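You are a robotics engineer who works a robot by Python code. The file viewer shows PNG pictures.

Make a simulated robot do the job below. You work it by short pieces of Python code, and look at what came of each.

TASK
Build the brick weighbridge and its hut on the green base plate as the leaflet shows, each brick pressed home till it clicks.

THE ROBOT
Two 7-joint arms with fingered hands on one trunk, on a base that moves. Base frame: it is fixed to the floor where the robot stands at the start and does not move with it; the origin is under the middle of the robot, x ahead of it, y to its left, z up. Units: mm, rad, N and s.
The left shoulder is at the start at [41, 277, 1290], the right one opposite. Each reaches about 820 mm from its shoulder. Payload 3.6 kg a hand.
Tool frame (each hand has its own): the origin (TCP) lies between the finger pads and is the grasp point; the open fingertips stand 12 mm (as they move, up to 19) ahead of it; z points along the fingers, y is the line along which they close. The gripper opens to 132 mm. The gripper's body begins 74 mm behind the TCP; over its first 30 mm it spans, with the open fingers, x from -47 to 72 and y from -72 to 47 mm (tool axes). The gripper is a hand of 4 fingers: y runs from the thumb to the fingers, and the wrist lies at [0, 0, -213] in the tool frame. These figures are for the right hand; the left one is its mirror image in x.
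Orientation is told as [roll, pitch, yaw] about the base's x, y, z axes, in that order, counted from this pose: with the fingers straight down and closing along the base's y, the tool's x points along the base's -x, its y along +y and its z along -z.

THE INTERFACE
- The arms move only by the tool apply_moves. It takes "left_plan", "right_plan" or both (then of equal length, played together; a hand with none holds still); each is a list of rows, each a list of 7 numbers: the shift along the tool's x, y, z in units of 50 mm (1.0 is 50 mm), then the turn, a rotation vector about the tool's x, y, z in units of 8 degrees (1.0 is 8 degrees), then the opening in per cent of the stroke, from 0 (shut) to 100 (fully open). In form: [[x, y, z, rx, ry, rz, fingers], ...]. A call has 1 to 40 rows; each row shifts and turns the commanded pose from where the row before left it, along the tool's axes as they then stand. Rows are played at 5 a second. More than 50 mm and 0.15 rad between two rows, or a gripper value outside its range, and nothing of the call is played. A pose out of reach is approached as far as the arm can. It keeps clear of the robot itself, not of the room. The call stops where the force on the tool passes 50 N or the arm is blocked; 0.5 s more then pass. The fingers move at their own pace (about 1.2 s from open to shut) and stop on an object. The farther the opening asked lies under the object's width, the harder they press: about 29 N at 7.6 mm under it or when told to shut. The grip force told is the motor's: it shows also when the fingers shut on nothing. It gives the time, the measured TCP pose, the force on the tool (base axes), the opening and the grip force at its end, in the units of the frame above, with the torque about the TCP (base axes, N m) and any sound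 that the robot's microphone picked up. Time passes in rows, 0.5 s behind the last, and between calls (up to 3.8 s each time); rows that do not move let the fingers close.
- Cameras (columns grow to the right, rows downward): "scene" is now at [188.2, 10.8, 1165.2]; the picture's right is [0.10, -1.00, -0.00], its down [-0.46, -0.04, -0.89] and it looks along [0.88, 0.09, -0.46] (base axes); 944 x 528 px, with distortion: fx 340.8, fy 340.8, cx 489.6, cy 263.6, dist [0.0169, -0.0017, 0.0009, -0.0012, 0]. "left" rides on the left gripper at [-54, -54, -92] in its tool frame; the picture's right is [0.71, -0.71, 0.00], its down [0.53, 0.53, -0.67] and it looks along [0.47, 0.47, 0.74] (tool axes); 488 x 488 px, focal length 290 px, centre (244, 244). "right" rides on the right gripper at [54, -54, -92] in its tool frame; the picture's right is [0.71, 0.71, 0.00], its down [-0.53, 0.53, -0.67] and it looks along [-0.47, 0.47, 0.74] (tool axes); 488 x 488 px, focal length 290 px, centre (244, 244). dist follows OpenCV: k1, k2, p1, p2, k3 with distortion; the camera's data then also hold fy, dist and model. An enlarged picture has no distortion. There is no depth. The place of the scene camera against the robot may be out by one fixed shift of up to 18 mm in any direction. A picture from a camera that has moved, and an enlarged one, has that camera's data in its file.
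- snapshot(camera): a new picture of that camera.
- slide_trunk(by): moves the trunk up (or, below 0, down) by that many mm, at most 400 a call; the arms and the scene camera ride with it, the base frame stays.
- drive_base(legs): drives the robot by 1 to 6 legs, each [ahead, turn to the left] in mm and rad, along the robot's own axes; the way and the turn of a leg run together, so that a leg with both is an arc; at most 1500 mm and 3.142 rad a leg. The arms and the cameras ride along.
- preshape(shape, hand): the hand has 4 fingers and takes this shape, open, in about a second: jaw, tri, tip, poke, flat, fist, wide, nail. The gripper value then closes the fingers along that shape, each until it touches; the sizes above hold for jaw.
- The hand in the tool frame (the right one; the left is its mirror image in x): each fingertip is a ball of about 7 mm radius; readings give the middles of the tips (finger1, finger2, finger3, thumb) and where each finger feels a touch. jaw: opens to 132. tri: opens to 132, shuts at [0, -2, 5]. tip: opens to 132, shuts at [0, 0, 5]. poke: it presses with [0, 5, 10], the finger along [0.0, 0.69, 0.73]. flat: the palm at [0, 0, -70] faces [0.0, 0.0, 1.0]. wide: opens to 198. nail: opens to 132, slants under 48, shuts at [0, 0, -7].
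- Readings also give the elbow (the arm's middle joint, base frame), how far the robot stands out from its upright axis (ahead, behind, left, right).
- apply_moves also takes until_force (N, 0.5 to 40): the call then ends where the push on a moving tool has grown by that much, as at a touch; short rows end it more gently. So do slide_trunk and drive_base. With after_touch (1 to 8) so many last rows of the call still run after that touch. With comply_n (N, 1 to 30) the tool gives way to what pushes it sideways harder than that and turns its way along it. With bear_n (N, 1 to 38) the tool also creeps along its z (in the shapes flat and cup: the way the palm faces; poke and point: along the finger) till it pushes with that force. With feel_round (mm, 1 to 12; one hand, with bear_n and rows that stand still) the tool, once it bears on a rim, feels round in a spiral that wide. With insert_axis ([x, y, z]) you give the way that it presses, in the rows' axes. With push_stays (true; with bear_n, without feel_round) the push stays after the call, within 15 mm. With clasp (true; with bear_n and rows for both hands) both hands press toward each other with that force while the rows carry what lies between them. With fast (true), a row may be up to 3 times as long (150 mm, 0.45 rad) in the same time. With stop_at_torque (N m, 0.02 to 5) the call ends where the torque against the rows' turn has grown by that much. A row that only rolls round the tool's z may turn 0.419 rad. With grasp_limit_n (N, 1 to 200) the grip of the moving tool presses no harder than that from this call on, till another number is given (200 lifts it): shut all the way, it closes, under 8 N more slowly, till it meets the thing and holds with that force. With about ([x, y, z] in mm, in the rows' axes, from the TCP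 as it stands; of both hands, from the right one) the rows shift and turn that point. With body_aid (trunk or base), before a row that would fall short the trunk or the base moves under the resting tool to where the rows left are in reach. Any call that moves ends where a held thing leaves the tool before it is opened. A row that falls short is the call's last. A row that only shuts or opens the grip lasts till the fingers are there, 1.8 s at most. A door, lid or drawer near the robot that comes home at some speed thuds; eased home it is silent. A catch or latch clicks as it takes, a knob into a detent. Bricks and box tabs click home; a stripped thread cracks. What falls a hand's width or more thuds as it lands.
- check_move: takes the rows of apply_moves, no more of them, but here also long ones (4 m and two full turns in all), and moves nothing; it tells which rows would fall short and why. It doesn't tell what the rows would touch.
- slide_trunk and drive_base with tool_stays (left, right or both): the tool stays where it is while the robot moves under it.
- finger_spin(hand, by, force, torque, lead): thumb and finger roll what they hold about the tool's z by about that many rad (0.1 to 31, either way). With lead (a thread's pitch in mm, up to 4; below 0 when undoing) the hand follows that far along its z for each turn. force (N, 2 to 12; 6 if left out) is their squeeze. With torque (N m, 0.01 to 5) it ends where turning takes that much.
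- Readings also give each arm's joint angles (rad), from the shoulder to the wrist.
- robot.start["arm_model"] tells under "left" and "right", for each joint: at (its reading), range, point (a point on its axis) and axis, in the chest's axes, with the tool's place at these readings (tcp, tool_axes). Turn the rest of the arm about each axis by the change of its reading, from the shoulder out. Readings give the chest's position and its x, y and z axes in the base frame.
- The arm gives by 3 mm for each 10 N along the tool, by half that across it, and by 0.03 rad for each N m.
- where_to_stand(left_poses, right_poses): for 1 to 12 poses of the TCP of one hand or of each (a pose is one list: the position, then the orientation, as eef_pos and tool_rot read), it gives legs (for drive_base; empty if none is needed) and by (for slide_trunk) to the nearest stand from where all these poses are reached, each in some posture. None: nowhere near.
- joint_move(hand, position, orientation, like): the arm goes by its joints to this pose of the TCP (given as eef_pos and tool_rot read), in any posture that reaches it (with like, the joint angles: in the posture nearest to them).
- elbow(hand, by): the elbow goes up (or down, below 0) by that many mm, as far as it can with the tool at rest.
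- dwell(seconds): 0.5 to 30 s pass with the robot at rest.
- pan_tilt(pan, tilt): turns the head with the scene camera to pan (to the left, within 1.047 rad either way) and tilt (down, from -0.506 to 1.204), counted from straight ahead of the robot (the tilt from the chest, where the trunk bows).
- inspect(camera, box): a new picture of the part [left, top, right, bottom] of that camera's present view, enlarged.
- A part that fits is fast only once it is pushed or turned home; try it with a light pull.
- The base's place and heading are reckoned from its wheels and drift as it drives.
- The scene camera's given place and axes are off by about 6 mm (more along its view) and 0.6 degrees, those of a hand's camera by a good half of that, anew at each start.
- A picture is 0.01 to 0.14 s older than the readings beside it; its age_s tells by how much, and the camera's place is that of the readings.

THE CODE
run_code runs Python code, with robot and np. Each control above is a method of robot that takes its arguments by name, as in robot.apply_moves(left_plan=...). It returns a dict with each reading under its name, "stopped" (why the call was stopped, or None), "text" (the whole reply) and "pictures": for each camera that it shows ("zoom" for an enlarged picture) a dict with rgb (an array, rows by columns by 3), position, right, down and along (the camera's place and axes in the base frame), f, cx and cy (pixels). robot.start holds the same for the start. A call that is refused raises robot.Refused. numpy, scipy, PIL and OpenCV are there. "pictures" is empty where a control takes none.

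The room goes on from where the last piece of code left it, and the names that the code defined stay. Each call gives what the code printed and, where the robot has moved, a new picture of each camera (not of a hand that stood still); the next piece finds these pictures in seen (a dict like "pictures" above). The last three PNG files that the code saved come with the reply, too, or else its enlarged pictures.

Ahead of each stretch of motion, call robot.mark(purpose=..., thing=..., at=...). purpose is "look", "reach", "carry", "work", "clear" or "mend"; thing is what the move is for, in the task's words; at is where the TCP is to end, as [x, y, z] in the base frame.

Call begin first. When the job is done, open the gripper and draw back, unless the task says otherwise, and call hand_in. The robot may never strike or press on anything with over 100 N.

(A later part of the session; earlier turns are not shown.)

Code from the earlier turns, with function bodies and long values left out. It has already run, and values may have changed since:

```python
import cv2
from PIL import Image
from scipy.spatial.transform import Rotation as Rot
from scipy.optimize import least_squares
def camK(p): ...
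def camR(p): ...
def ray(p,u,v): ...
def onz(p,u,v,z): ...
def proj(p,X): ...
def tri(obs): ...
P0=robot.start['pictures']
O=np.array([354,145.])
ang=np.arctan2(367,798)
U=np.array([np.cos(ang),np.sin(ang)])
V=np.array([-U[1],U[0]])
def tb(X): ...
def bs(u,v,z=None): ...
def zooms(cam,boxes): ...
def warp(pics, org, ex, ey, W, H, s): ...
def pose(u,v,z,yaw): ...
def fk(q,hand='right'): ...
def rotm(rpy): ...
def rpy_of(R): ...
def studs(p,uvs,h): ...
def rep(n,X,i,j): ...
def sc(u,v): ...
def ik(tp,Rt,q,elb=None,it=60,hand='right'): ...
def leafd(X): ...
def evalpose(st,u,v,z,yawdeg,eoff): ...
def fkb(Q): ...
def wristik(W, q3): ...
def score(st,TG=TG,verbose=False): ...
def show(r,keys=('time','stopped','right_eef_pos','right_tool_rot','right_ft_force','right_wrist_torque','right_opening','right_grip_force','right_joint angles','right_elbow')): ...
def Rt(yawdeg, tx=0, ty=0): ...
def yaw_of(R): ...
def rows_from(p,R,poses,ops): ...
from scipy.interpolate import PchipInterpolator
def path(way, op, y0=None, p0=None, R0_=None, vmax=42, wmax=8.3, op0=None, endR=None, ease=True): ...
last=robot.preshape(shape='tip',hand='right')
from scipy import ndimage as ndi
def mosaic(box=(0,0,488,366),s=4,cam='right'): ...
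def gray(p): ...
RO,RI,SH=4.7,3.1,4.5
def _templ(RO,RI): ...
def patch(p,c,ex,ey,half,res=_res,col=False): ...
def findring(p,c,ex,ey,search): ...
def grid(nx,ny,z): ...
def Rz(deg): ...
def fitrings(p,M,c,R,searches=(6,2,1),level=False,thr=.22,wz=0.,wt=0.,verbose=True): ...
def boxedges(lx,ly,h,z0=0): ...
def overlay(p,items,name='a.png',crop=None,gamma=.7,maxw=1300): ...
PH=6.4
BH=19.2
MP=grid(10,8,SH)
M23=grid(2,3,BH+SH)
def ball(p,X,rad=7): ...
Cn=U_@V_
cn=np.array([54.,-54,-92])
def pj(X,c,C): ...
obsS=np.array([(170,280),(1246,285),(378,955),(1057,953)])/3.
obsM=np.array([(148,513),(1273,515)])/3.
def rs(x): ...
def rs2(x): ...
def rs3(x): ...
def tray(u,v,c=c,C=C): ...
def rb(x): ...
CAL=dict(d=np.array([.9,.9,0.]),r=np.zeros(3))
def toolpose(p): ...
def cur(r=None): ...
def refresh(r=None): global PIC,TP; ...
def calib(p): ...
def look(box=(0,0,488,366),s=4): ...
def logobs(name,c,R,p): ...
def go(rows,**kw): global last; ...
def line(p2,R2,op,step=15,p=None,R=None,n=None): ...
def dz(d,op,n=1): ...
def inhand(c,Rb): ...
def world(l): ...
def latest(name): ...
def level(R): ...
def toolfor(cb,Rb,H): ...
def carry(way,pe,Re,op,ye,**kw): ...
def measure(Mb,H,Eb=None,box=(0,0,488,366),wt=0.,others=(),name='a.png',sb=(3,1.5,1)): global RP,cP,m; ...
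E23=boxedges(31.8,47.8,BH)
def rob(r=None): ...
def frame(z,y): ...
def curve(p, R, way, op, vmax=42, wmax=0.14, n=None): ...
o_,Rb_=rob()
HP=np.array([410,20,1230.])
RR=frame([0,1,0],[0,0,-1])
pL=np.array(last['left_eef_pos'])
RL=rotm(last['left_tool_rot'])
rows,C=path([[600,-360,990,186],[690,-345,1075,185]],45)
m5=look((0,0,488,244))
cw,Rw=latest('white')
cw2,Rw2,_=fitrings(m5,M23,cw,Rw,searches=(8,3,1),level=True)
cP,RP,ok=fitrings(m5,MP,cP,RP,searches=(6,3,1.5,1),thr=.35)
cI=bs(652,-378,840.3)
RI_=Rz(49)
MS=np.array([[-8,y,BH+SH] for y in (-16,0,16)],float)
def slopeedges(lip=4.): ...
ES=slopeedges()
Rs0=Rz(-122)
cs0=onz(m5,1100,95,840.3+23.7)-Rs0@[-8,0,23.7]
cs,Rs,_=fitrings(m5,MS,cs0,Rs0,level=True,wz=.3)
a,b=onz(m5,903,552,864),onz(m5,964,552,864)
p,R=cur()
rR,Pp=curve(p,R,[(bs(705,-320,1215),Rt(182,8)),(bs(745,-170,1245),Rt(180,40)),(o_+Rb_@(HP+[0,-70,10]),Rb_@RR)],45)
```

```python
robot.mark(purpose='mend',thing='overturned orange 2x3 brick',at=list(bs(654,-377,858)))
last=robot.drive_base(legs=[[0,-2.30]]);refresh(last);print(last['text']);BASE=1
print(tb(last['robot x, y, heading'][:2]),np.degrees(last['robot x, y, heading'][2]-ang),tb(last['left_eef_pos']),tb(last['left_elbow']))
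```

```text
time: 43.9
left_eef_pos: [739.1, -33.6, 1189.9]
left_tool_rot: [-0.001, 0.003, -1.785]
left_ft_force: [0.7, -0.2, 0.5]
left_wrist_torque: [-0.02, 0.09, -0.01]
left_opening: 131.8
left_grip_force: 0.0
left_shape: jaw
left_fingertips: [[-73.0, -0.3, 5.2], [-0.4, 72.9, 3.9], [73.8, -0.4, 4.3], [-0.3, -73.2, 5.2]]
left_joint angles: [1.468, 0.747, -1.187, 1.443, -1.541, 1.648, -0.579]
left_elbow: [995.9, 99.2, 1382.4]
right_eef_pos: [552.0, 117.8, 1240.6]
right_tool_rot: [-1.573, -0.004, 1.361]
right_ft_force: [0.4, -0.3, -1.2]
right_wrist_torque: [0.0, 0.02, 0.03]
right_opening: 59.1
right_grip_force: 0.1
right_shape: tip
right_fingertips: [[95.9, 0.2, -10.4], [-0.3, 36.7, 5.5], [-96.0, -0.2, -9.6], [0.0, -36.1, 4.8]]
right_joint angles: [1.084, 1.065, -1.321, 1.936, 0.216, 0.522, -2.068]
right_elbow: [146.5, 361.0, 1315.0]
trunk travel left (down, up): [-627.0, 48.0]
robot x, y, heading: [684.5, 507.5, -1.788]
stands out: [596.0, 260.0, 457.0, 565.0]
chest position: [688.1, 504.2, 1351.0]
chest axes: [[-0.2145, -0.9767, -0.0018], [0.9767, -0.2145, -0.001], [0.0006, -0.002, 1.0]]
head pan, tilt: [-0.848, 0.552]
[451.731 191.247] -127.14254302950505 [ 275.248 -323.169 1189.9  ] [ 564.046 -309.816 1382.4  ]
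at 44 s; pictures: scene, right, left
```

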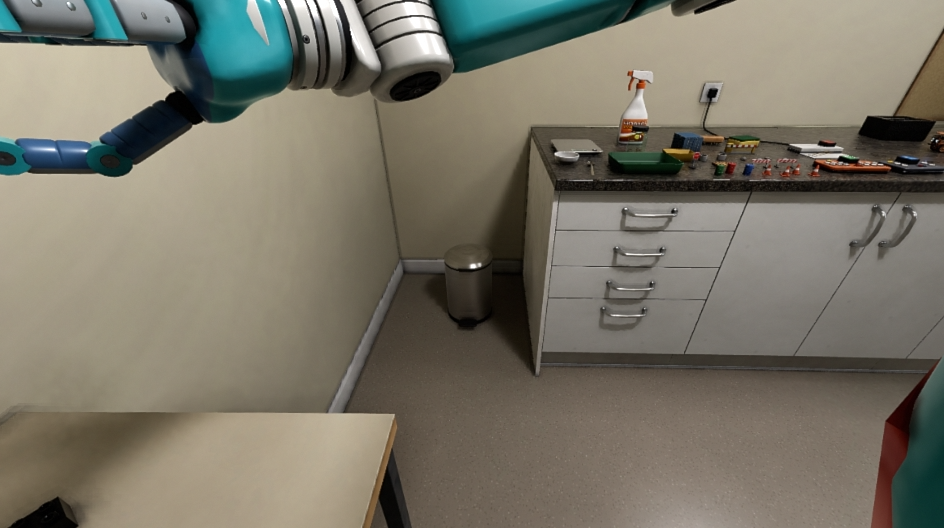

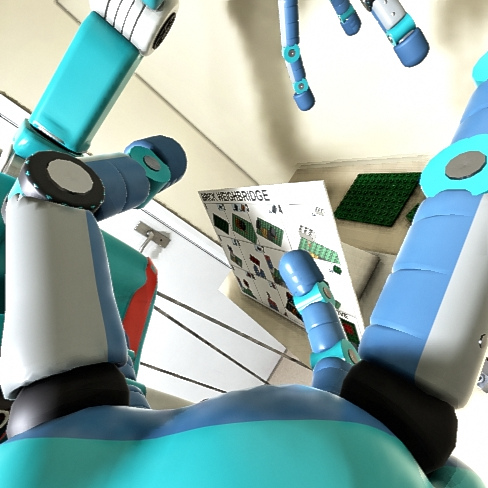

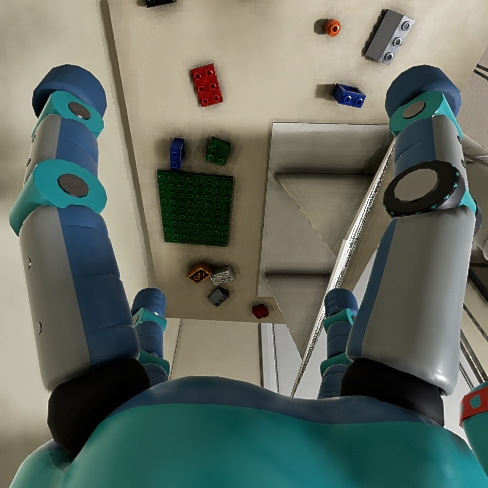

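```python
print(last['stopped'])
mL=mosaic((122,0,488,366),4,'left')
a=[onz(mL,(u-122)*4,v*4,851) for u,v in [(157,169),(233,176),(228,246),(164,241)]];print([np.round(tb(x)) for x in a])
d=a[2]+a[3]-a[0]-a[1];y0=np.degrees(np.arctan2(d[1],d[0])-ang);print(y0)
c0=np.mean(a,0);c0[2]=846.5
cPL,RPL,ok=fitrings(mL,MP,c0,Rz(y0),searches=(6,4,2,1),thr=.3)
overlay(mL,[(cPL,RPL,MP[ok],boxedges(160,128,PH,-PH),(255,0,255))],maxw=1500)
```

```text
None
[array([ 442., -442.,  851.]), array([ 438., -318.,  851.]), array([ 596., -310.,  851.]), array([ 600., -438.,  851.])]
2.1889860807293178
no rings [0.   0.   0.   0.21 0.19 0.19 0.2  0.2  0.   0.   0.   0.   0.17 0.19 0.2  0.22 0.   0.   0.   0.   0.   0.2  0.21 0.19 0.   0.   0.   0.   0.   0.   0.22
 0.2  0.   0.   0.   0.   0.   0.   0.   0.   0.   0.   0.   0.   0.   0.   0.   0.   0.   0.   0.   0.   0.   0.   0.   0.   0.   0.   0.   0.   0.   0.
 0.   0.   0.   0.   0.   0.   0.   0.   0.   0.   0.   0.   0.   0.   0.   0.   0.   0.  ]
at 44 s; pictures: a.png
```

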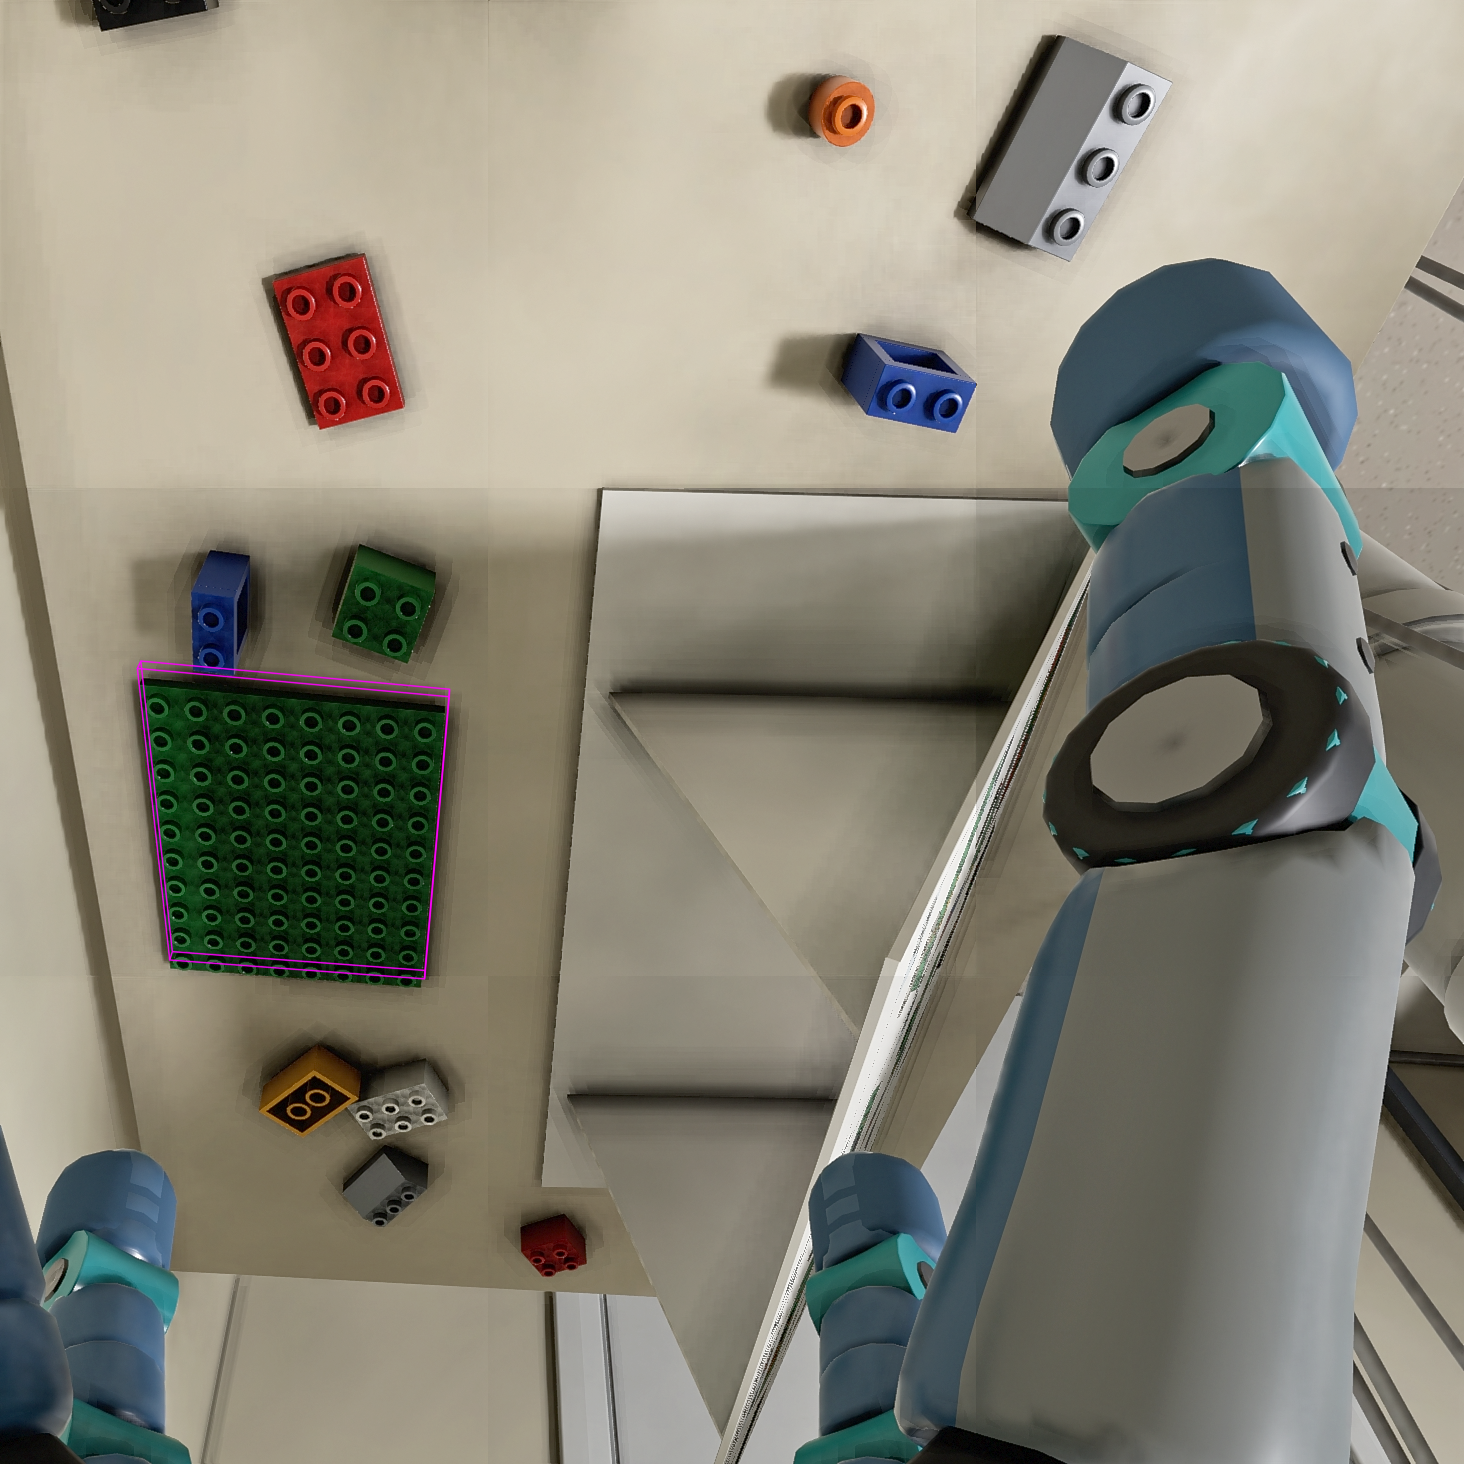

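```python
a=[onz(mL,u,v,851) for u,v in [(157,708),(425,731),(406,979),(182,963)]]
d=a[2]+a[3]-a[0]-a[1];y0=np.degrees(np.arctan2(d[1],d[0])-ang)
c0=np.mean(a,0);c0[2]=846.5
cPL,RPL,ok=fitrings(mL,MP,c0,Rz(y0),searches=(4,2,1),thr=.3)
PC=np.array([495.,-383])
def register(c,R):
    global O,ang,U,V
    a0=ang;old=tb(c)
    ang=np.arctan2(R[1,0],R[0,0]);U=np.array([np.cos(ang),np.sin(ang)]);V=np.array([-U[1],U[0]]);O=c[:2]-PC[0]*U-PC[1]*V
    print('map moved by',np.round(old[:2]-PC,1),round(np.degrees(ang-a0),2),'robot at',np.round(tb(last['robot x, y, heading'][:2])),round(np.degrees(last['robot x, y, heading'][2]-ang),1))
register(cPL,RPL)
def onpl(p,u,v,h,c=None,R=None):
    # hit with the plane h above the table (table from the plate's fit)
    c=cPL if c is None else c;R=RPL if R is None else R
    o,d=ray(p,u,v);n=R[:,2];X=o+d*((c+n*(h-PH)-o)@n)/(d@n);return np.r_[PC+(R.T@(X-c))[:2]]
def part(n,uvs,h,i=0,j=1):
    X=np.array([onpl(mL,u,v,h) for u,v in uvs]);d=X[j]-X[i] if len(X)>1 else [1,0]
    print(n,np.round(X.mean(0),1),round(np.degrees(np.arctan2(d[1],d[0])),1),round(np.linalg.norm(d),1))
part('round',[(850,115)],23.7);part('slopeN studs',[(1137,103),(1067,227)],23.7);part('win1',[(900,397),(947,406)],42.9)
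part('redplate',[(300,303),(331,405),(346,291),(376,393)],10.9);part('win2',[(211,618),(211,657)],42.9)
part('green',[(367,593),(356,630),(408,607),(395,644)],23.7);part('orange inv',[(298,1110),(317,1097)],23.7)
part('white',[(365,1115),(417,1101),(377,1133),(429,1119)],23.7);part('red',[(537,1260),(561,1254),(548,1272),(572,1266)],23.7)
for n,uv,h in [('stand nb',(602,489),3),('stand fb',(542,1186),3),('gusset1',(610,693),3),('gusset2',(568,1095),3),('back edge',(38,520),0),('back edge',(135,1120),0),('far edge',(240,1274),0),('far edge',(650,1296),0),('front edge',(1420,258),0)]: print(n,np.round(onpl(mL,*uv,h)))
```

```text
rings 80 / 80 med err 0.037 max 0.1 score 0.67 | at [ 527.05 -377.85  844.55] tilt,yaw [0.26 0.14 2.13]
map moved by [32.   5.2] 2.13 robot at [441. 188.] -129.3
round [ 198.  -216.9] 0.0 1.0
slopeN studs [ 202.5 -138.5] -12.2 32.2
win1 [ 266.5 -175.2] 86.2 16.0
redplate [ 278.9 -365.7] 19.0 32.3
win2 [ 372.4 -408.1] -3.3 15.6
green [ 367.7 -346.7] -13.8 15.7
orange inv [ 651.2 -375.6] 138.8 15.7
white [ 657.3 -326.6] 117.7 31.4
red [ 787.2 -220.5] 119.9 16.3
stand nb [ 318. -268.]
stand fb [ 737. -235.]
gusset1 [ 401. -251.]
gusset2 [ 652. -231.]
back edge [ 353. -480.]
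back edge [ 704. -479.]
far edge [ 858. -424.]
far edge [ 855. -143.]
front edge [218. -12.]
at 44 s; pictures: none, as the robot has not moved
```

```python
MAP=dict(round=(198,-216.9),win1=(266.5,-175.2,86.2),redplate=(278.9,-365.7,19),win2=(372.4,-408.1,-3.3),green=(367.7,-346.7,-13.8),white=(657.3,-326.6,27.8),red=(787.2,-220.5,30),slopeF=(739,-333.5,-120.5),slopeN=(200.8,-146.3,-102.2),black23=(148,-311,57),black22=(180,-427,15))
CnL=np.array([[0.7071,-0.7071,0],[0.5265,0.5265,-0.6676],[0.4721,0.4721,0.7446]]);U_,_,V_=np.linalg.svd(CnL);CnL=U_@V_;cnL=np.array([-54.,-54,-92])
def curL(pic=None):
    pic=pic or robot.snapshot(camera='left')['pictures']['left']
    R=camR(pic).T@CnL;return np.array(pic['position'])-R@cnL,R
def goL(rows,right=None,**kw):
    global last
    last=robot.apply_moves(left_plan=rows,**({} if right is None else dict(right_plan=right)),**kw);r=last
    if right is not None: refresh(r)
    p,R=curL(r['pictures'].get('left'))
    print('t',r['time'],'stop',r['stopped'],'| L tcp',np.round(tb(p),1),'yaw',round(yaw_of(R),1),'z',np.round(Rz(0).T@R[:,2],3),'| F',r['left_ft_force'],'| open',r['left_opening'],'grip',r['left_grip_force'])
    print('   q',r['left_joint angles'],'elbow',np.round(tb(r['left_elbow'])))
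    for l in r['text'].split('\n'):
        if l.startswith(('left_fingertips','left_touch','sound','right_touch','left_mean')) or 'heard' in l: print('   ',l)
    return r
last=robot.preshape(shape='tip',hand='left')
p,R=curL();print(tb(p),yaw_of(R))
RLg=Rt(-131.2)
rows,Pp=curve(p,R,[(bs(450,-360,1140),RLg),(bs(620,-375,1030),RLg),(bs(651,-376,895),RLg)],50)
print(np.round([tb(x) for x in Pp]));print(robot.check_move(left_plan=rows)['text'][:200])
r=goL(rows)
mL2=mosaic((122,0,366,366),4,'left')
overlay(mL2,[(bs(651.2,-375.6,838.3),Rz(48.8),None,boxedges(31.8,47.8,BH,4.5),(0,255,255))])
```

```text
[ 243.384 -319.226 1189.068] -129.06426685968384
[[ 263. -324. 1187.]
 [ 302. -333. 1182.]
 [ 340. -341. 1174.]
 [ 379. -348. 1164.]
 [ 416. -355. 1152.]
 [ 454. -361. 1139.]
 [ 491. -365. 1124.]
 [ 528. -369. 1107.]
 [ 562. -371. 1087.]
 [ 594. -374. 1062.]
 [ 619. -375. 1031.]
 [ 634. -376.  994.]
 [ 645. -376.  955.]
 [ 650. -376.  915.]
 [ 651. -376.  895.]]
every row is in reach
left fingertips at the last pose, as now bent (base frame): [[1104.0, 8.0, 906.0], [1198.0, 81.0, 892.0], [1150.0, 190.0, 905.0], [1056.0, 118.0, 892.0]]
t 49.1 stop None | L tcp [ 650.7 -375.2  899.7] yaw -131.1 z [-0.003 -0.003 -1.   ] | F [0.1, 0.2, 0.2] | open 66.0 grip 0.1
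   q [0.562, 1.475, -1.356, 1.731, -1.799, 0.768, -1.121] elbow [ 821. -271. 1323.]
    left_fingertips: [[-95.7, -0.2, -9.2], [0.0, 40.1, 4.8], [92.0, 0.3, -6.0], [0.0, -39.3, 5.0]]
at 49 s; pictures: scene, left, a.png
```

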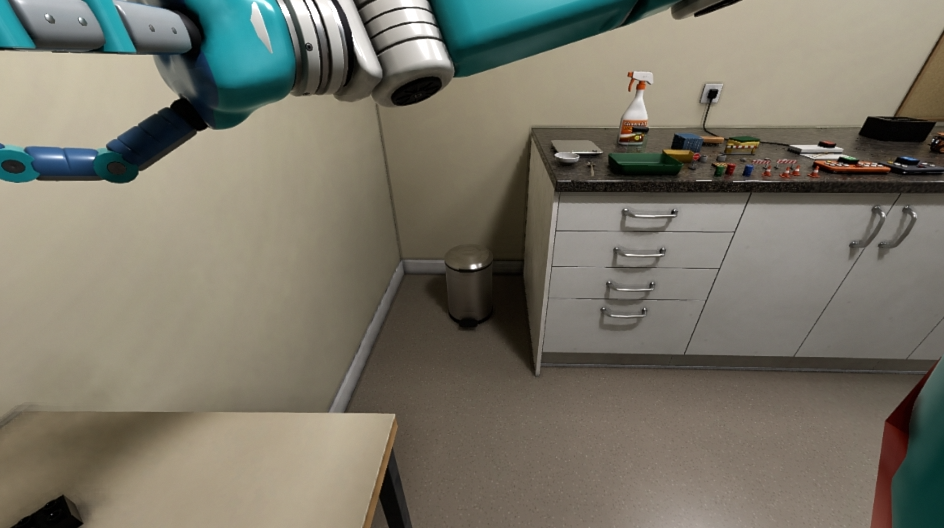

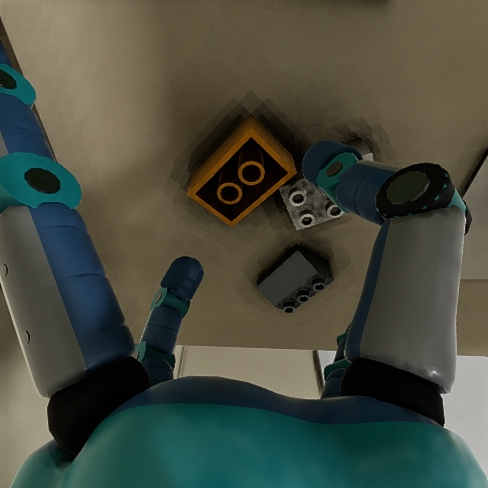

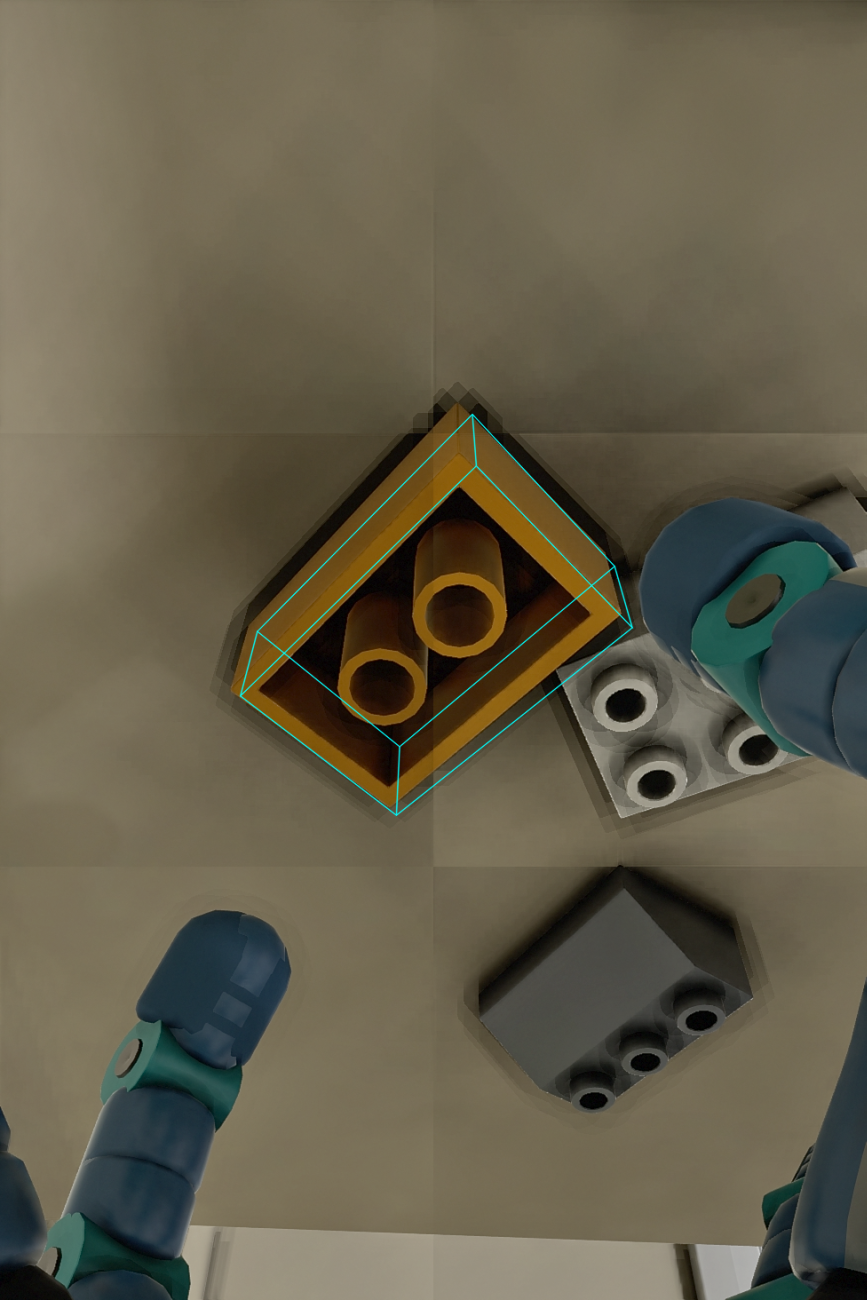

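```python
def edgefit(p,segs,c,R,searches=(2.,1.,.5),level=False,wt=0.,wz=0.,rings=None,verbose=True,minG=.02,dof=None):
    # segs: list of (polyline points, [normals of the faces that meet there] or None)
    g=cv2.GaussianBlur(gray(p),(0,0),1.);h,w=g.shape;pc=np.array(p['position']);c=np.array(c,float);c0=c.copy();R0i=R.copy()
    X=[];T=[]
    for pts,ns in segs:
        pts=np.array(pts,float)
        if ns is not None and not any((R@np.array(n,float))@(pc-(c+R@pts.mean(0)))/np.linalg.norm(pc-c)>.06 for n in ns): continue
        for a,b in zip(pts[:-1],pts[1:]):
            L=np.linalg.norm(b-a);k=max(1,int(L/1.))
            for t in (np.arange(k)+.5)/k:
                if k>3 and (t*L<1 or (1-t)*L<1): continue
                X.append(a+t*(b-a));T.append((b-a)/L)
    X=np.array(X);T=np.array(T)
    for s in searches:
        kk=np.linalg.norm(c-pc)/p['f'];uv=proj(p,c+X@R.T);t2=proj(p,c+(X+.1*T)@R.T)-uv;t2/=np.linalg.norm(t2,axis=1)[:,None];n=np.c_[-t2[:,1],t2[:,0]]
        off=np.arange(-s/kk-1,s/kk+1.01,.5)
        prof=sum(ndi.map_coordinates(g,[(uv[:,1,None]+off*n[:,1,None]+a*t2[:,1,None]-.5),(uv[:,0,None]+off*n[:,0,None]+a*t2[:,0,None]-.5)],order=1,mode='nearest') for a in (-3,-1.5,0,1.5,3))/5
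        G=np.abs(prof[:,2:]-prof[:,:-2]);o2=off[1:-1];Gw=G*np.exp(-(o2*kk/s)**2/2);j=Gw.argmax(1).clip(1,G.shape[1]-2);i=np.arange(len(X))
        den=G[i,j-1]-2*G[i,j]+G[i,j+1];dd=o2[j]+.5*np.clip(.5*(G[i,j-1]-G[i,j+1])/np.where(np.abs(den)>1e-9,den,1e-9),-1,1)
        ok=(G[i,j]>minG)&(uv[:,0]>3)&(uv[:,0]<w-3)&(uv[:,1]>3)&(uv[:,1]<h-3)
        tg=uv+dd[:,None]*n
        if rings is not None:
            F=[findring(p,c+R@m_,R[:,0],R[:,1],max(1,s)) for m_ in rings];rk=np.array([f[1] for f in F])>.3;ruv=proj(p,np.array([f[0] for f in F]))
        def res(x):
            R2=Rot.from_rotvec(x[3:]/30).as_matrix()@R;dr=np.degrees(Rot.from_matrix(R0i.T@R2).as_rotvec())
            e=np.einsum('ij,ij->i',proj(p,c+x[:3]+X[ok]@R2.T)-tg[ok],n[ok])*kk
            er=(np.repeat(((proj(p,c+x[:3]+rings@R2.T)-ruv)[rk]*kk).ravel(),12)) if rings is not None else []
            return np.r_[e,er,np.tile(dr[:2]*(1 if level else max(wt,.001)),20),dr[2]*(.001 if dof is None else 1),np.tile((c[2]+x[2]-c0[2])*max(wz,.0005),20)]
        o=least_squares(res,np.zeros(6),loss='cauchy',f_scale=max(.08,s/6));c=c+o.x[:3];R=Rot.from_rotvec(o.x[3:]/30).as_matrix()@R
    e=np.abs(o.fun[:ok.sum()])
    if verbose: print('edges',(e<.15).sum(),'/',len(X),'med',round(np.median(e),3),'| at',np.round(tb(c),2),'tilt,yaw',np.round(Rot.from_matrix(Rz(0).T@R).as_euler('xyz',degrees=True),2))
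    return c,R
def boxsegs(lx,ly,h,z0=0):
    a,b=lx/2,ly/2;V_=[(-a,-b),(a,-b),(a,b),(-a,b)];N=[(0,-1,0),(1,0,0),(0,1,0),(-1,0,0)];E=[]
    for i in range(4):
        p_,q_=V_[i],V_[(i+1)%4]
        E+=[([(*p_,z0),(*q_,z0)],[N[i],(0,0,-1)]),([(*p_,z0+h),(*q_,z0+h)],[N[i],(0,0,1)]),([(*p_,z0),(*p_,z0+h)],[N[i],N[i-1]])]
    return E
def circ(x,y,z,r,n=32): t=np.linspace(0,2*np.pi,n+1);return np.c_[x+r*np.cos(t),y+r*np.sin(t),z+0*t]
S23=boxsegs(31.8,47.8,BH)
SUN=S23+[([(-13.0,-21.0,0),(13,-21,0),(13,21,0),(-13,21,0),(-13,-21,0)],[(0,0,-1)])]+[(circ(0,y,0,r_),[(0,0,-1)]) for y in (-8,8) for r_ in (6.5,5.1)]
def EE(segs): return [np.array(s[0],float) for s in segs]
FL=np.diag([-1.,1,-1])
cI,RI_=edgefit(mL2,S23,bs(651.2,-375.6,838.3+23.7),Rz(48.8)@FL,searches=(4,3,2,1,.5),level=True)
overlay(mL2,[(cI,RI_,None,EE(SUN),(0,255,255))],crop='auto')
Image.fromarray(P0['left']['rgb']).resize((1464,1464),Image.LANCZOS).save('b.png')
```

```text
edges 250 / 273 med 0.048 | at [ 649.93 -377.26  861.74] tilt,yaw [ 179.97   -0.02 -129.95]
at 49 s; pictures: a.png, b.png
```

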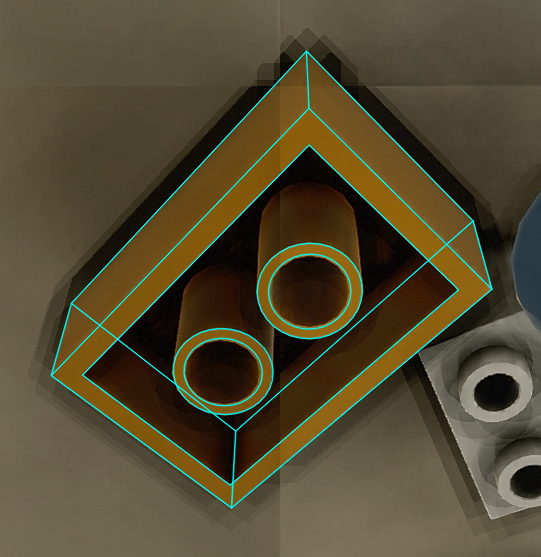

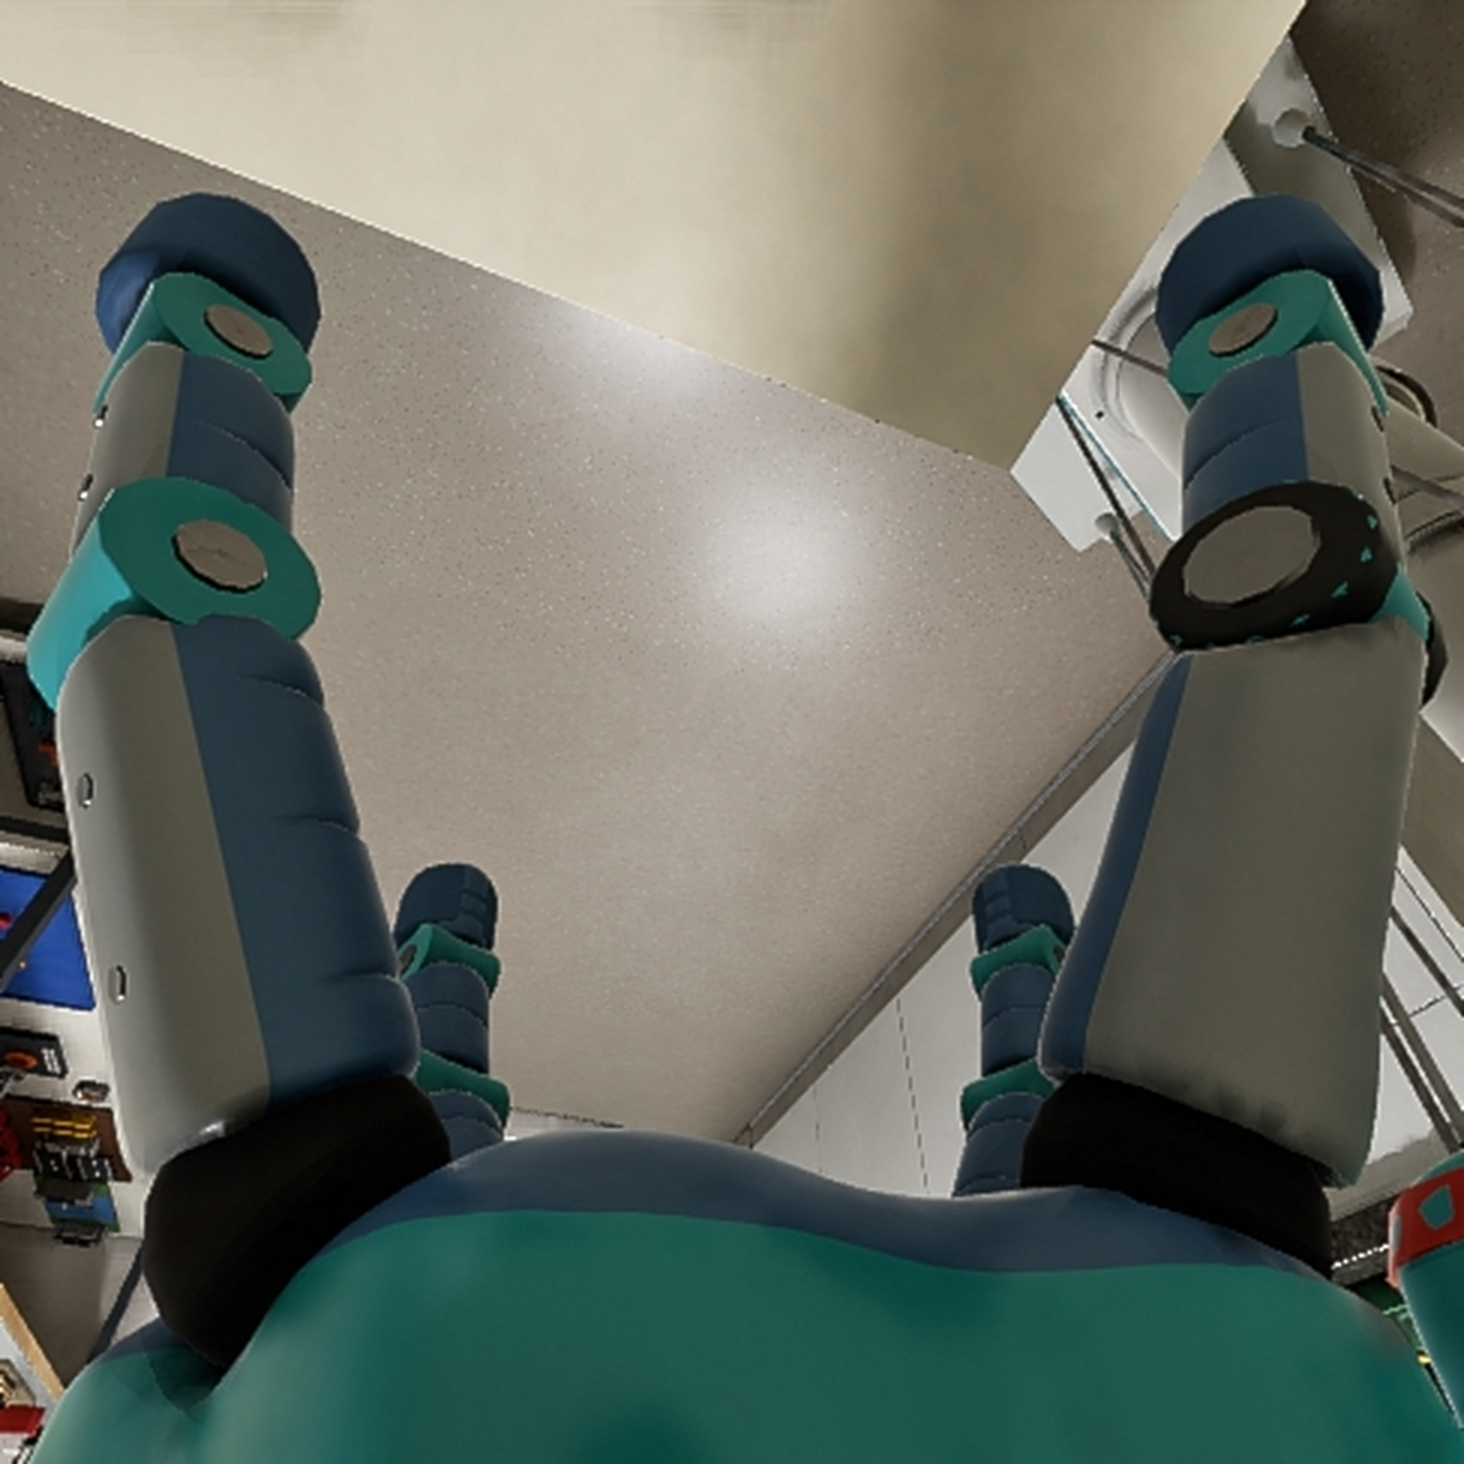

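```python
cR=cn+CAL['d'];oR=np.vstack([obsS,obsM]);ax=[(0,7.7),(1,-7.7),(1,-7.7),(0,7.7),(0,8.7),(1,-8.7)]
X=[]
for (u,v),(i,val) in zip(oR,ax):
    d=Cn.T@np.array([(u-244)/289.7,(v-244)/289.7,1]);X.append(cR+d*(val-cR[i])/d[i])
X=np.array(X);print(X)
XL=X*[-1,1,1];oL=np.array([(1243,329),(238,329),(1057,957),(407,957),(1250,554),(221,555)])/3.
o=least_squares(lambda x:np.r_[(pj(XL,cnL+x[:3],CnL@Rot.from_rotvec(np.radians(x[3:])).as_matrix())-oL).ravel(),x[3:]/.35*.7],np.zeros(6));print(o.x,np.round(o.fun,1))
```

```text
[[  7.7   -68.599 -16.052]
 [ 68.057  -7.7   -15.985]
 [-67.619  -7.7   -14.257]
 [  7.7    64.751 -15.255]
 [  8.7   -58.084 -41.858]
 [ 58.356  -8.7   -42.482]]
[-1.859 -0.041 -2.217 -0.294 -0.248  0.413] [-0.6  0.5 -0.2  0.2  1.5 -0.3 -0.1 -0.6  0.3  0.2 -0.2 -0.4 -0.6 -0.5  0.8]
at 49 s; pictures: none, as the robot has not moved
```

```python
CALL=dict(d=o.x[:3].copy(),r=o.x[3:].copy())
def calibL(p):
    if 'tool' not in p: p['tool']=curL(p)
    t,R=p['tool'];p['position']=t+R@(cnL+CALL['d']);p['right'],p['down'],p['along']=CnL@Rot.from_rotvec(np.radians(CALL['r'])).as_matrix()@R.T;return p
def lookL(box=(122,122,366,366)): return calibL(mosaic(box,4,'left'))
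calibL(mL2);cI,RI_=edgefit(mL2,SUN,cI+[0,0,2.2]+Rt(-130)@[-1.9,0,0],RI_,searches=(2,1,.5))
p,R=curL();RLg=Rt(-130)
rows=line(cI+[0,0,-5.1],RLg,47,step=11,p=p,R=R)+[[0,0,0,0,0,0,0]]*2
r=goL(rows,grasp_limit_n=10)
def heldL(c,Rb,s=(3,2,1,.5)):
    global mL3
    mL3=lookL();c,Rb=edgefit(mL3,SUN,c,Rb,searches=s);p,R=mL3['tool']
    H=(R.T@(c-p),R.T@Rb);print('in left',np.round(H[0],2),np.round(Rot.from_matrix(H[1]).as_euler('xyz',degrees=True),2));return c,Rb,H
cI,RI_,HL=heldL(cI,RI_)
overlay(mL3,[(cI,RI_,None,EE(SUN),(0,255,255))])
```

```text
edges 443 / 529 med 0.038 | at [ 648.57 -377.24  863.89] tilt,yaw [ 179.26   -0.01 -129.42]
t 52.0 stop None | L tcp [ 648.1 -376.7  857.9] yaw -130.0 z [-0.001 -0.002 -1.   ] | F [-0.3, 0.7, 0.4] | open 43.8 grip 10.5
   q [0.531, 1.363, -1.368, 1.599, -1.819, 0.73, -1.129] elbow [ 808. -272. 1293.]
    left_mean force: [0.04, -0.3, -0.21]
    left_fingertips: [[-85.7, -0.1, -0.7], [-0.4, 27.2, 5.3], [86.4, 0.4, -2.3], [-0.2, -28.6, 4.3]]
    left_touch: [-, [-0.6, 23.6, 5.7], -, [-0.4, -24.8, 4.8]]
edges 427 / 529 med 0.03 | at [ 647.85 -377.12  864.4 ] tilt,yaw [-179.68    0.48 -129.47]
in left [-0.48  0.05 -6.48] [  0.27  -0.62 179.46]
at 52 s; pictures: scene, left, a.png
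```

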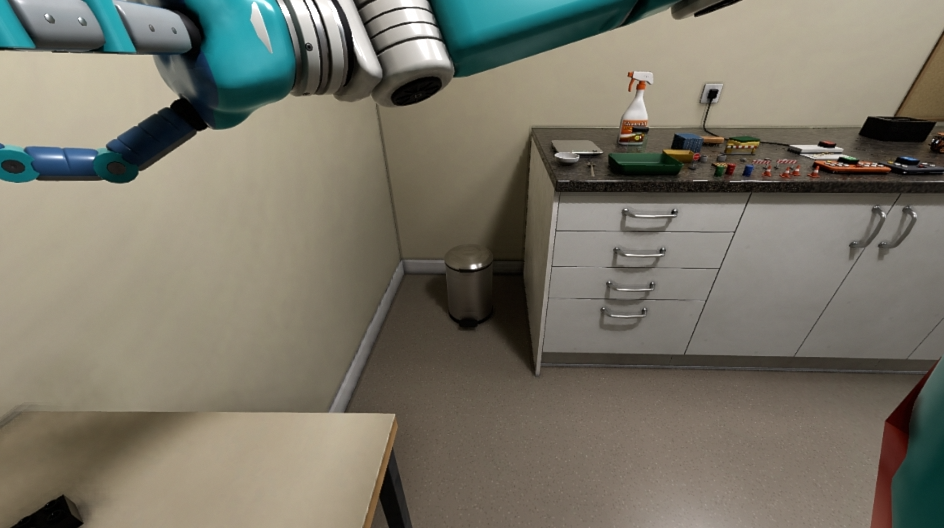

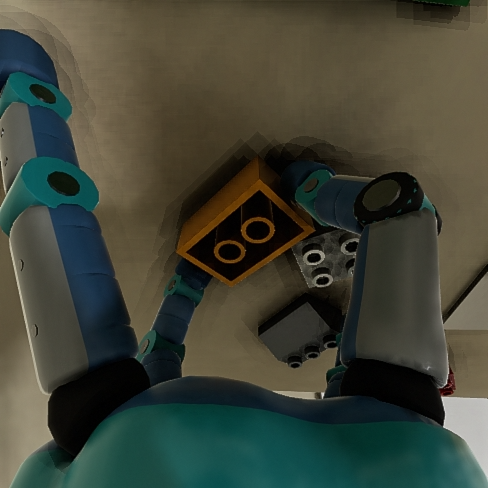

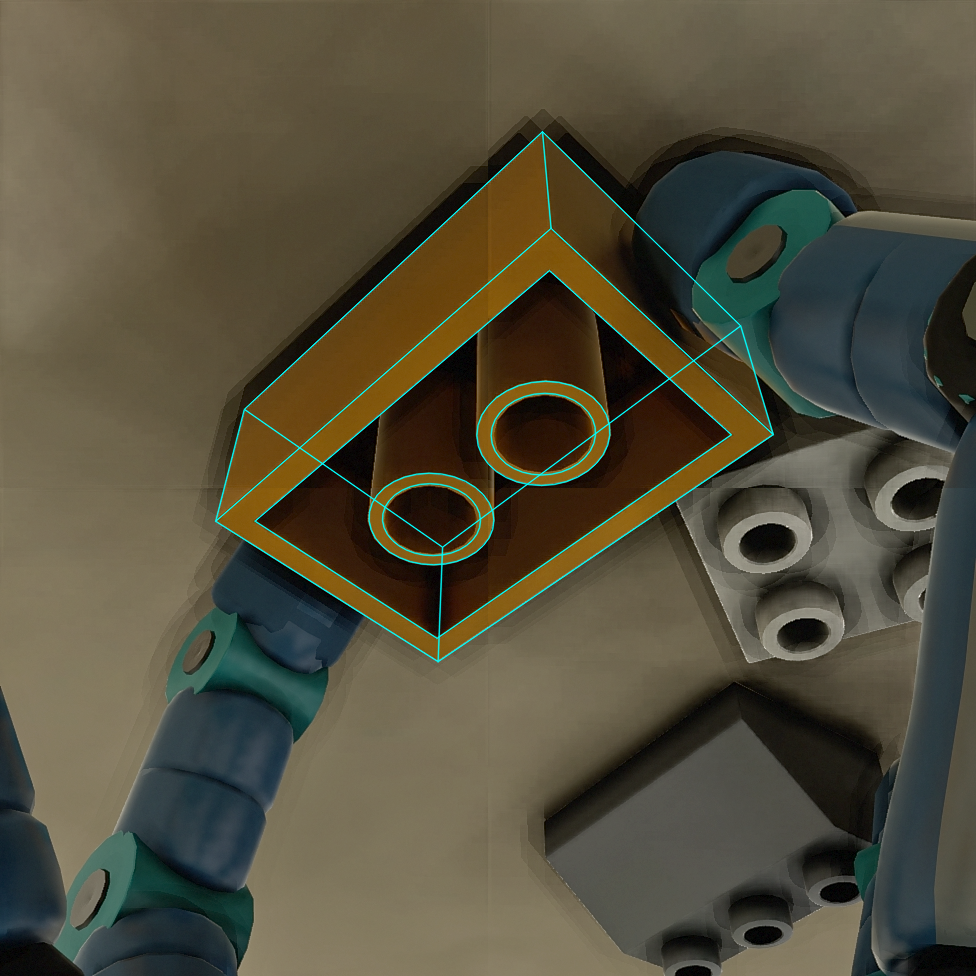

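```python
r=goL(dz(-12,0,2))
p,R=curL();cI,RI_,HL=heldL(p+R@HL[0],R@HL[1])
d=robot.dwell(seconds=1.5);print(d['left_opening'],d['left_grip_force'],d['left_fingertips'],d.get('left_touch'))
p,R=curL();cI,RI_,HL=heldL(p+R@HL[0],R@HL[1])
overlay(mL3,[(cI,RI_,None,EE(SUN),(0,255,255))],crop='auto')
```

```text
t 52.9 stop None | L tcp [ 650.2 -377.3  871.4] yaw -130.0 z [-0.001 -0.002 -1.   ] | F [0.1, 0.4, 0.3] | open 43.8 grip 10.1
   q [0.539, 1.395, -1.36, 1.639, -1.815, 0.744, -1.121] elbow [ 812. -273. 1300.]
    left_fingertips: [[-80.9, 0.0, 1.9], [-0.4, 27.2, 5.3], [75.0, 0.7, 4.0], [-0.2, -28.6, 4.3]]
    left_touch: [-, [-0.5, 22.2, 5.3], -, [-0.3, -24.5, 5.6]]
edges 406 / 529 med 0.038 | at [ 649.91 -377.66  877.87] tilt,yaw [-179.78    0.53 -129.5 ]
in left [-0.48  0.05 -6.45] [  0.2   -0.64 179.47]
43.8 10.2 [[-75.5, 0.7, 3.9], [-0.4, 27.2, 5.3], [75.0, 0.7, 4.0], [-0.2, -28.6, 4.3]] [None, [0.2, 23.4, 5.2], None, [0.3, -24.8, 4.8]]
edges 405 / 529 med 0.04 | at [ 650.11 -377.53  877.81] tilt,yaw [-179.78    0.56 -129.51]
in left [-0.48  0.05 -6.46] [  0.2   -0.64 179.46]
at 54 s; pictures: scene, left, a.png
```

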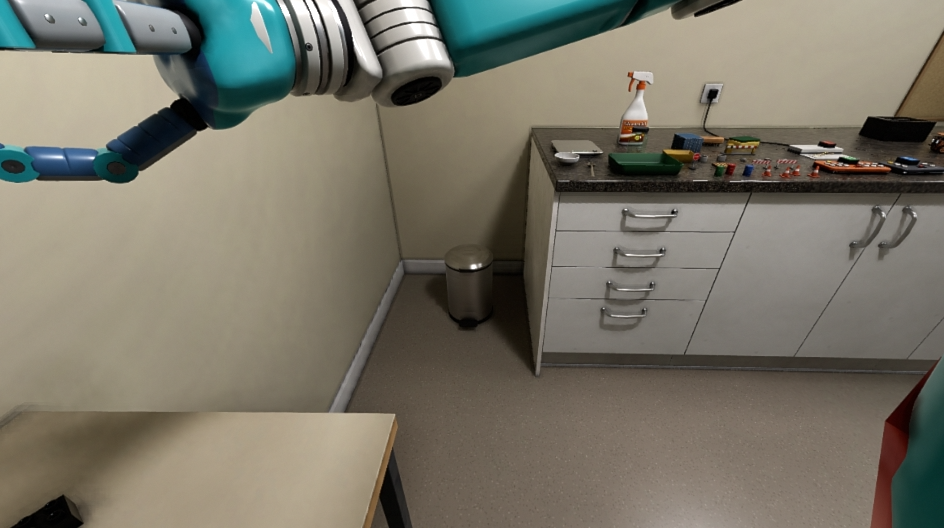

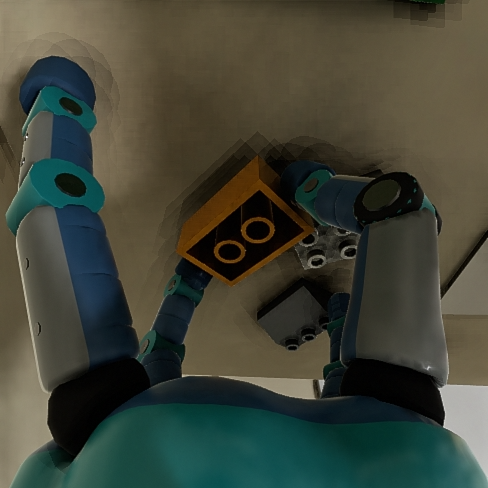

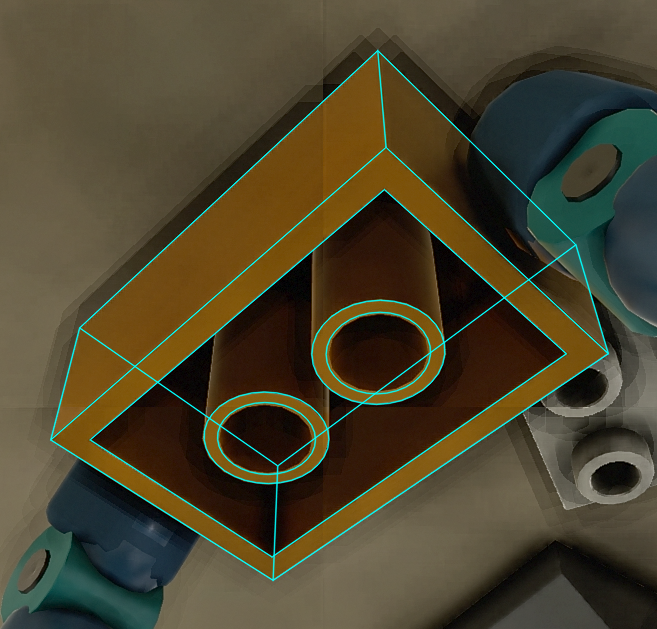

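```python
LEAF=np.array([[305,-76,840],[724,-44,840],[316,-222,1110.]])
def spheres(hand,idle=95,op=60):
    s=1 if hand=='right' else -1;L=[(0,0,-90,47),(0,0,-130,42),(0,0,-170,40),(0,0,-213,48),(s*54,-54,-95,22),(s*45,-45,-120,15)]
    for sg in (1,-1):
        L+=[(sg*idle,0,4 if idle<80 else -7,10),(sg*(idle*.55+16),0,-42,11),(0,sg*(op/2+7),4,9),(0,sg*(op/4+35),-40,12)]
    return np.array(L,float)
def clearance(p,R,rows,hand='right',idle=95,op=60):
    Sp=spheres(hand,idle,op);out=[];T=Rz(0)
    for w in rows:
        p=p+R@np.array(w[:3])*50;R=R@Rot.from_rotvec(np.radians(np.array(w[3:6])*8)).as_matrix()
        X=tb(p)+Sp[:,:3]@(T.T@R).T
        out.append([(leafd(X)-Sp[:,3]).min(),(X[:,1]-Sp[:,3]+484).min()])
    out=np.array(out);print('clear of leaflet',round(out[:,0].min()),'(row',out[:,0].argmin(),') of wall',round(out[:,1].min()),'(row',out[:,1].argmin(),')');return out
o_,Rb_=rob();pR,RRn=cur()
print('right in robot frame',Rb_.T@(pR-o_),Rb_.T@RRn)
RLh=RRn@frame([0,0,-1],[-1,0,0])      # facing the right hand, pinch axis along its x
print(Rb_.T@RLh)
pLh=pR+RRn@[0,0,62]
p,R=curL()
from scipy.spatial.transform import Slerp
sl=Slerp([0,1],Rot.from_matrix([R,RLh]))
def bywrist(w,f): Rm=sl(f).as_matrix();return (bs(*w)+213*Rm[:,2],Rm)
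way=[(bs(648,-378,910),R),bywrist((630,-365,1290),0.02),bywrist((520,-345,1385),.3),bywrist((430,-315,1345),.65),(pLh,RLh)]
rows,Pp=curve(p,R,way,0,vmax=36,wmax=.12)
print(len(rows),np.round([tb(x) for x in Pp[::3]]));c_=clearance(p,R,rows,'left',76,48)
print(robot.check_move(left_plan=rows)['text'][:300])
```

```text
right in robot frame [ 406.315  -51.204 1240.665] [[ 1.    -0.003 -0.004]
 [ 0.004  0.002  1.   ]
 [-0.003 -1.     0.002]]
[[ 0.003 -1.     0.004]
 [-0.002 -0.004 -1.   ]
 [ 1.     0.003 -0.002]]
26 [[ 649. -378.  889.]
 [ 642. -372.  993.]
 [ 623. -352. 1093.]
 [ 562. -299. 1158.]
 [ 486. -243. 1201.]
 [ 410. -196. 1230.]
 [ 337. -156. 1244.]
 [ 271. -136. 1244.]
 [ 207. -137. 1242.]]
clear of leaflet 57 (row 8 ) of wall 38 (row 0 )
every row is in reach
left fingertips at the last pose, as now bent (base frame): [[610.0, 106.0, 1161.0], [614.0, 133.0, 1237.0], [609.0, 106.0, 1312.0], [602.0, 78.0, 1237.0]]
at 54 s; pictures: scene
```

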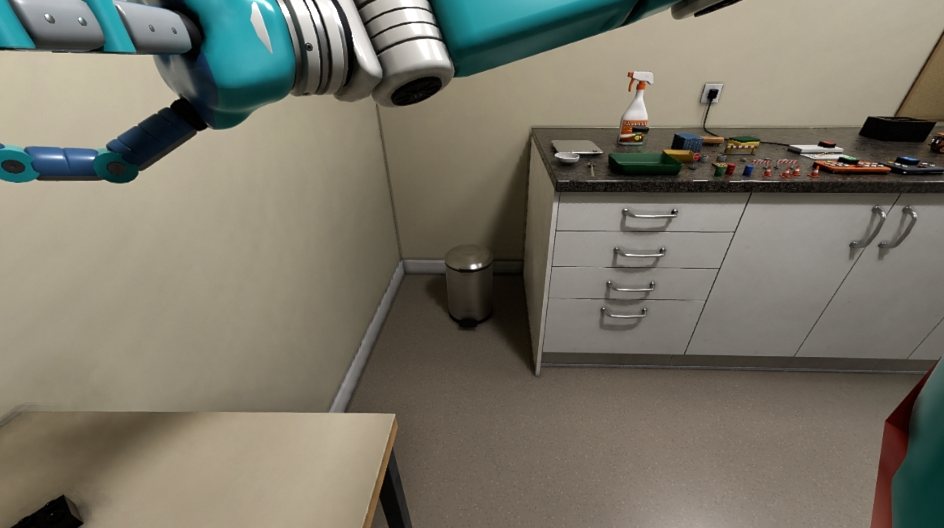

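```python
robot.mark(purpose='mend',thing='orange 2x3 brick, turned over from hand to hand',at=list(pLh))
r=goL(rows)
p,R=curL();cI,RI_,HL=heldL(p+R@HL[0],R@HL[1])
refresh();m=look((122,0,366,366));cb,Rb,_=fitrings(m,M23,cI,RI_,searches=(6,3,1));Hh=inhand(cb,Rb)
pR,RRn=cur();print('left tcp in right tool',RRn.T@(p-pR),'by left cam',RRn.T@(cI-pR))
overlay(m,[(cb,Rb,M23,E23,(0,255,255))])
```

```text
t 60.5 stop None | L tcp [ 195.8 -137.4 1237.4] yaw 47.7 z [-0.775  0.632 -0.   ] | F [0.8, 0.1, -0.5] | open 43.7 grip 10.5
   q [0.88, 0.887, -1.016, 1.922, -0.41, 0.449, 0.052] elbow [ 648. -311. 1246.]
    left_fingertips: [[-75.5, 0.7, 3.9], [-0.4, 27.2, 5.3], [75.0, 0.7, 4.0], [-0.2, -28.6, 4.3]]
    left_touch: [-, [0.1, 23.1, 4.8], -, [-0.5, -24.6, 4.6]]
edges 420 / 529 med 0.052 | at [ 200.74 -141.31 1236.69] tilt,yaw [-49.18  88.89  91.39]
in left [-0.7   0.1  -6.26] [  0.22  -0.75 179.6 ]
rings 6 / 6 med err 0.01 max 0.02 score 0.54 | at [ 200.3  -141.81 1235.81] tilt,yaw [-80.59  89.32  59.53]
in hand [ 0.61  5.15 69.57] rot [ 0.96 -0.21 89.38]
left tcp in right tool [ 0.016  3.566 63.34 ] by left cam [-0.053  4.27  69.595]
at 61 s; pictures: scene, left, a.png
```

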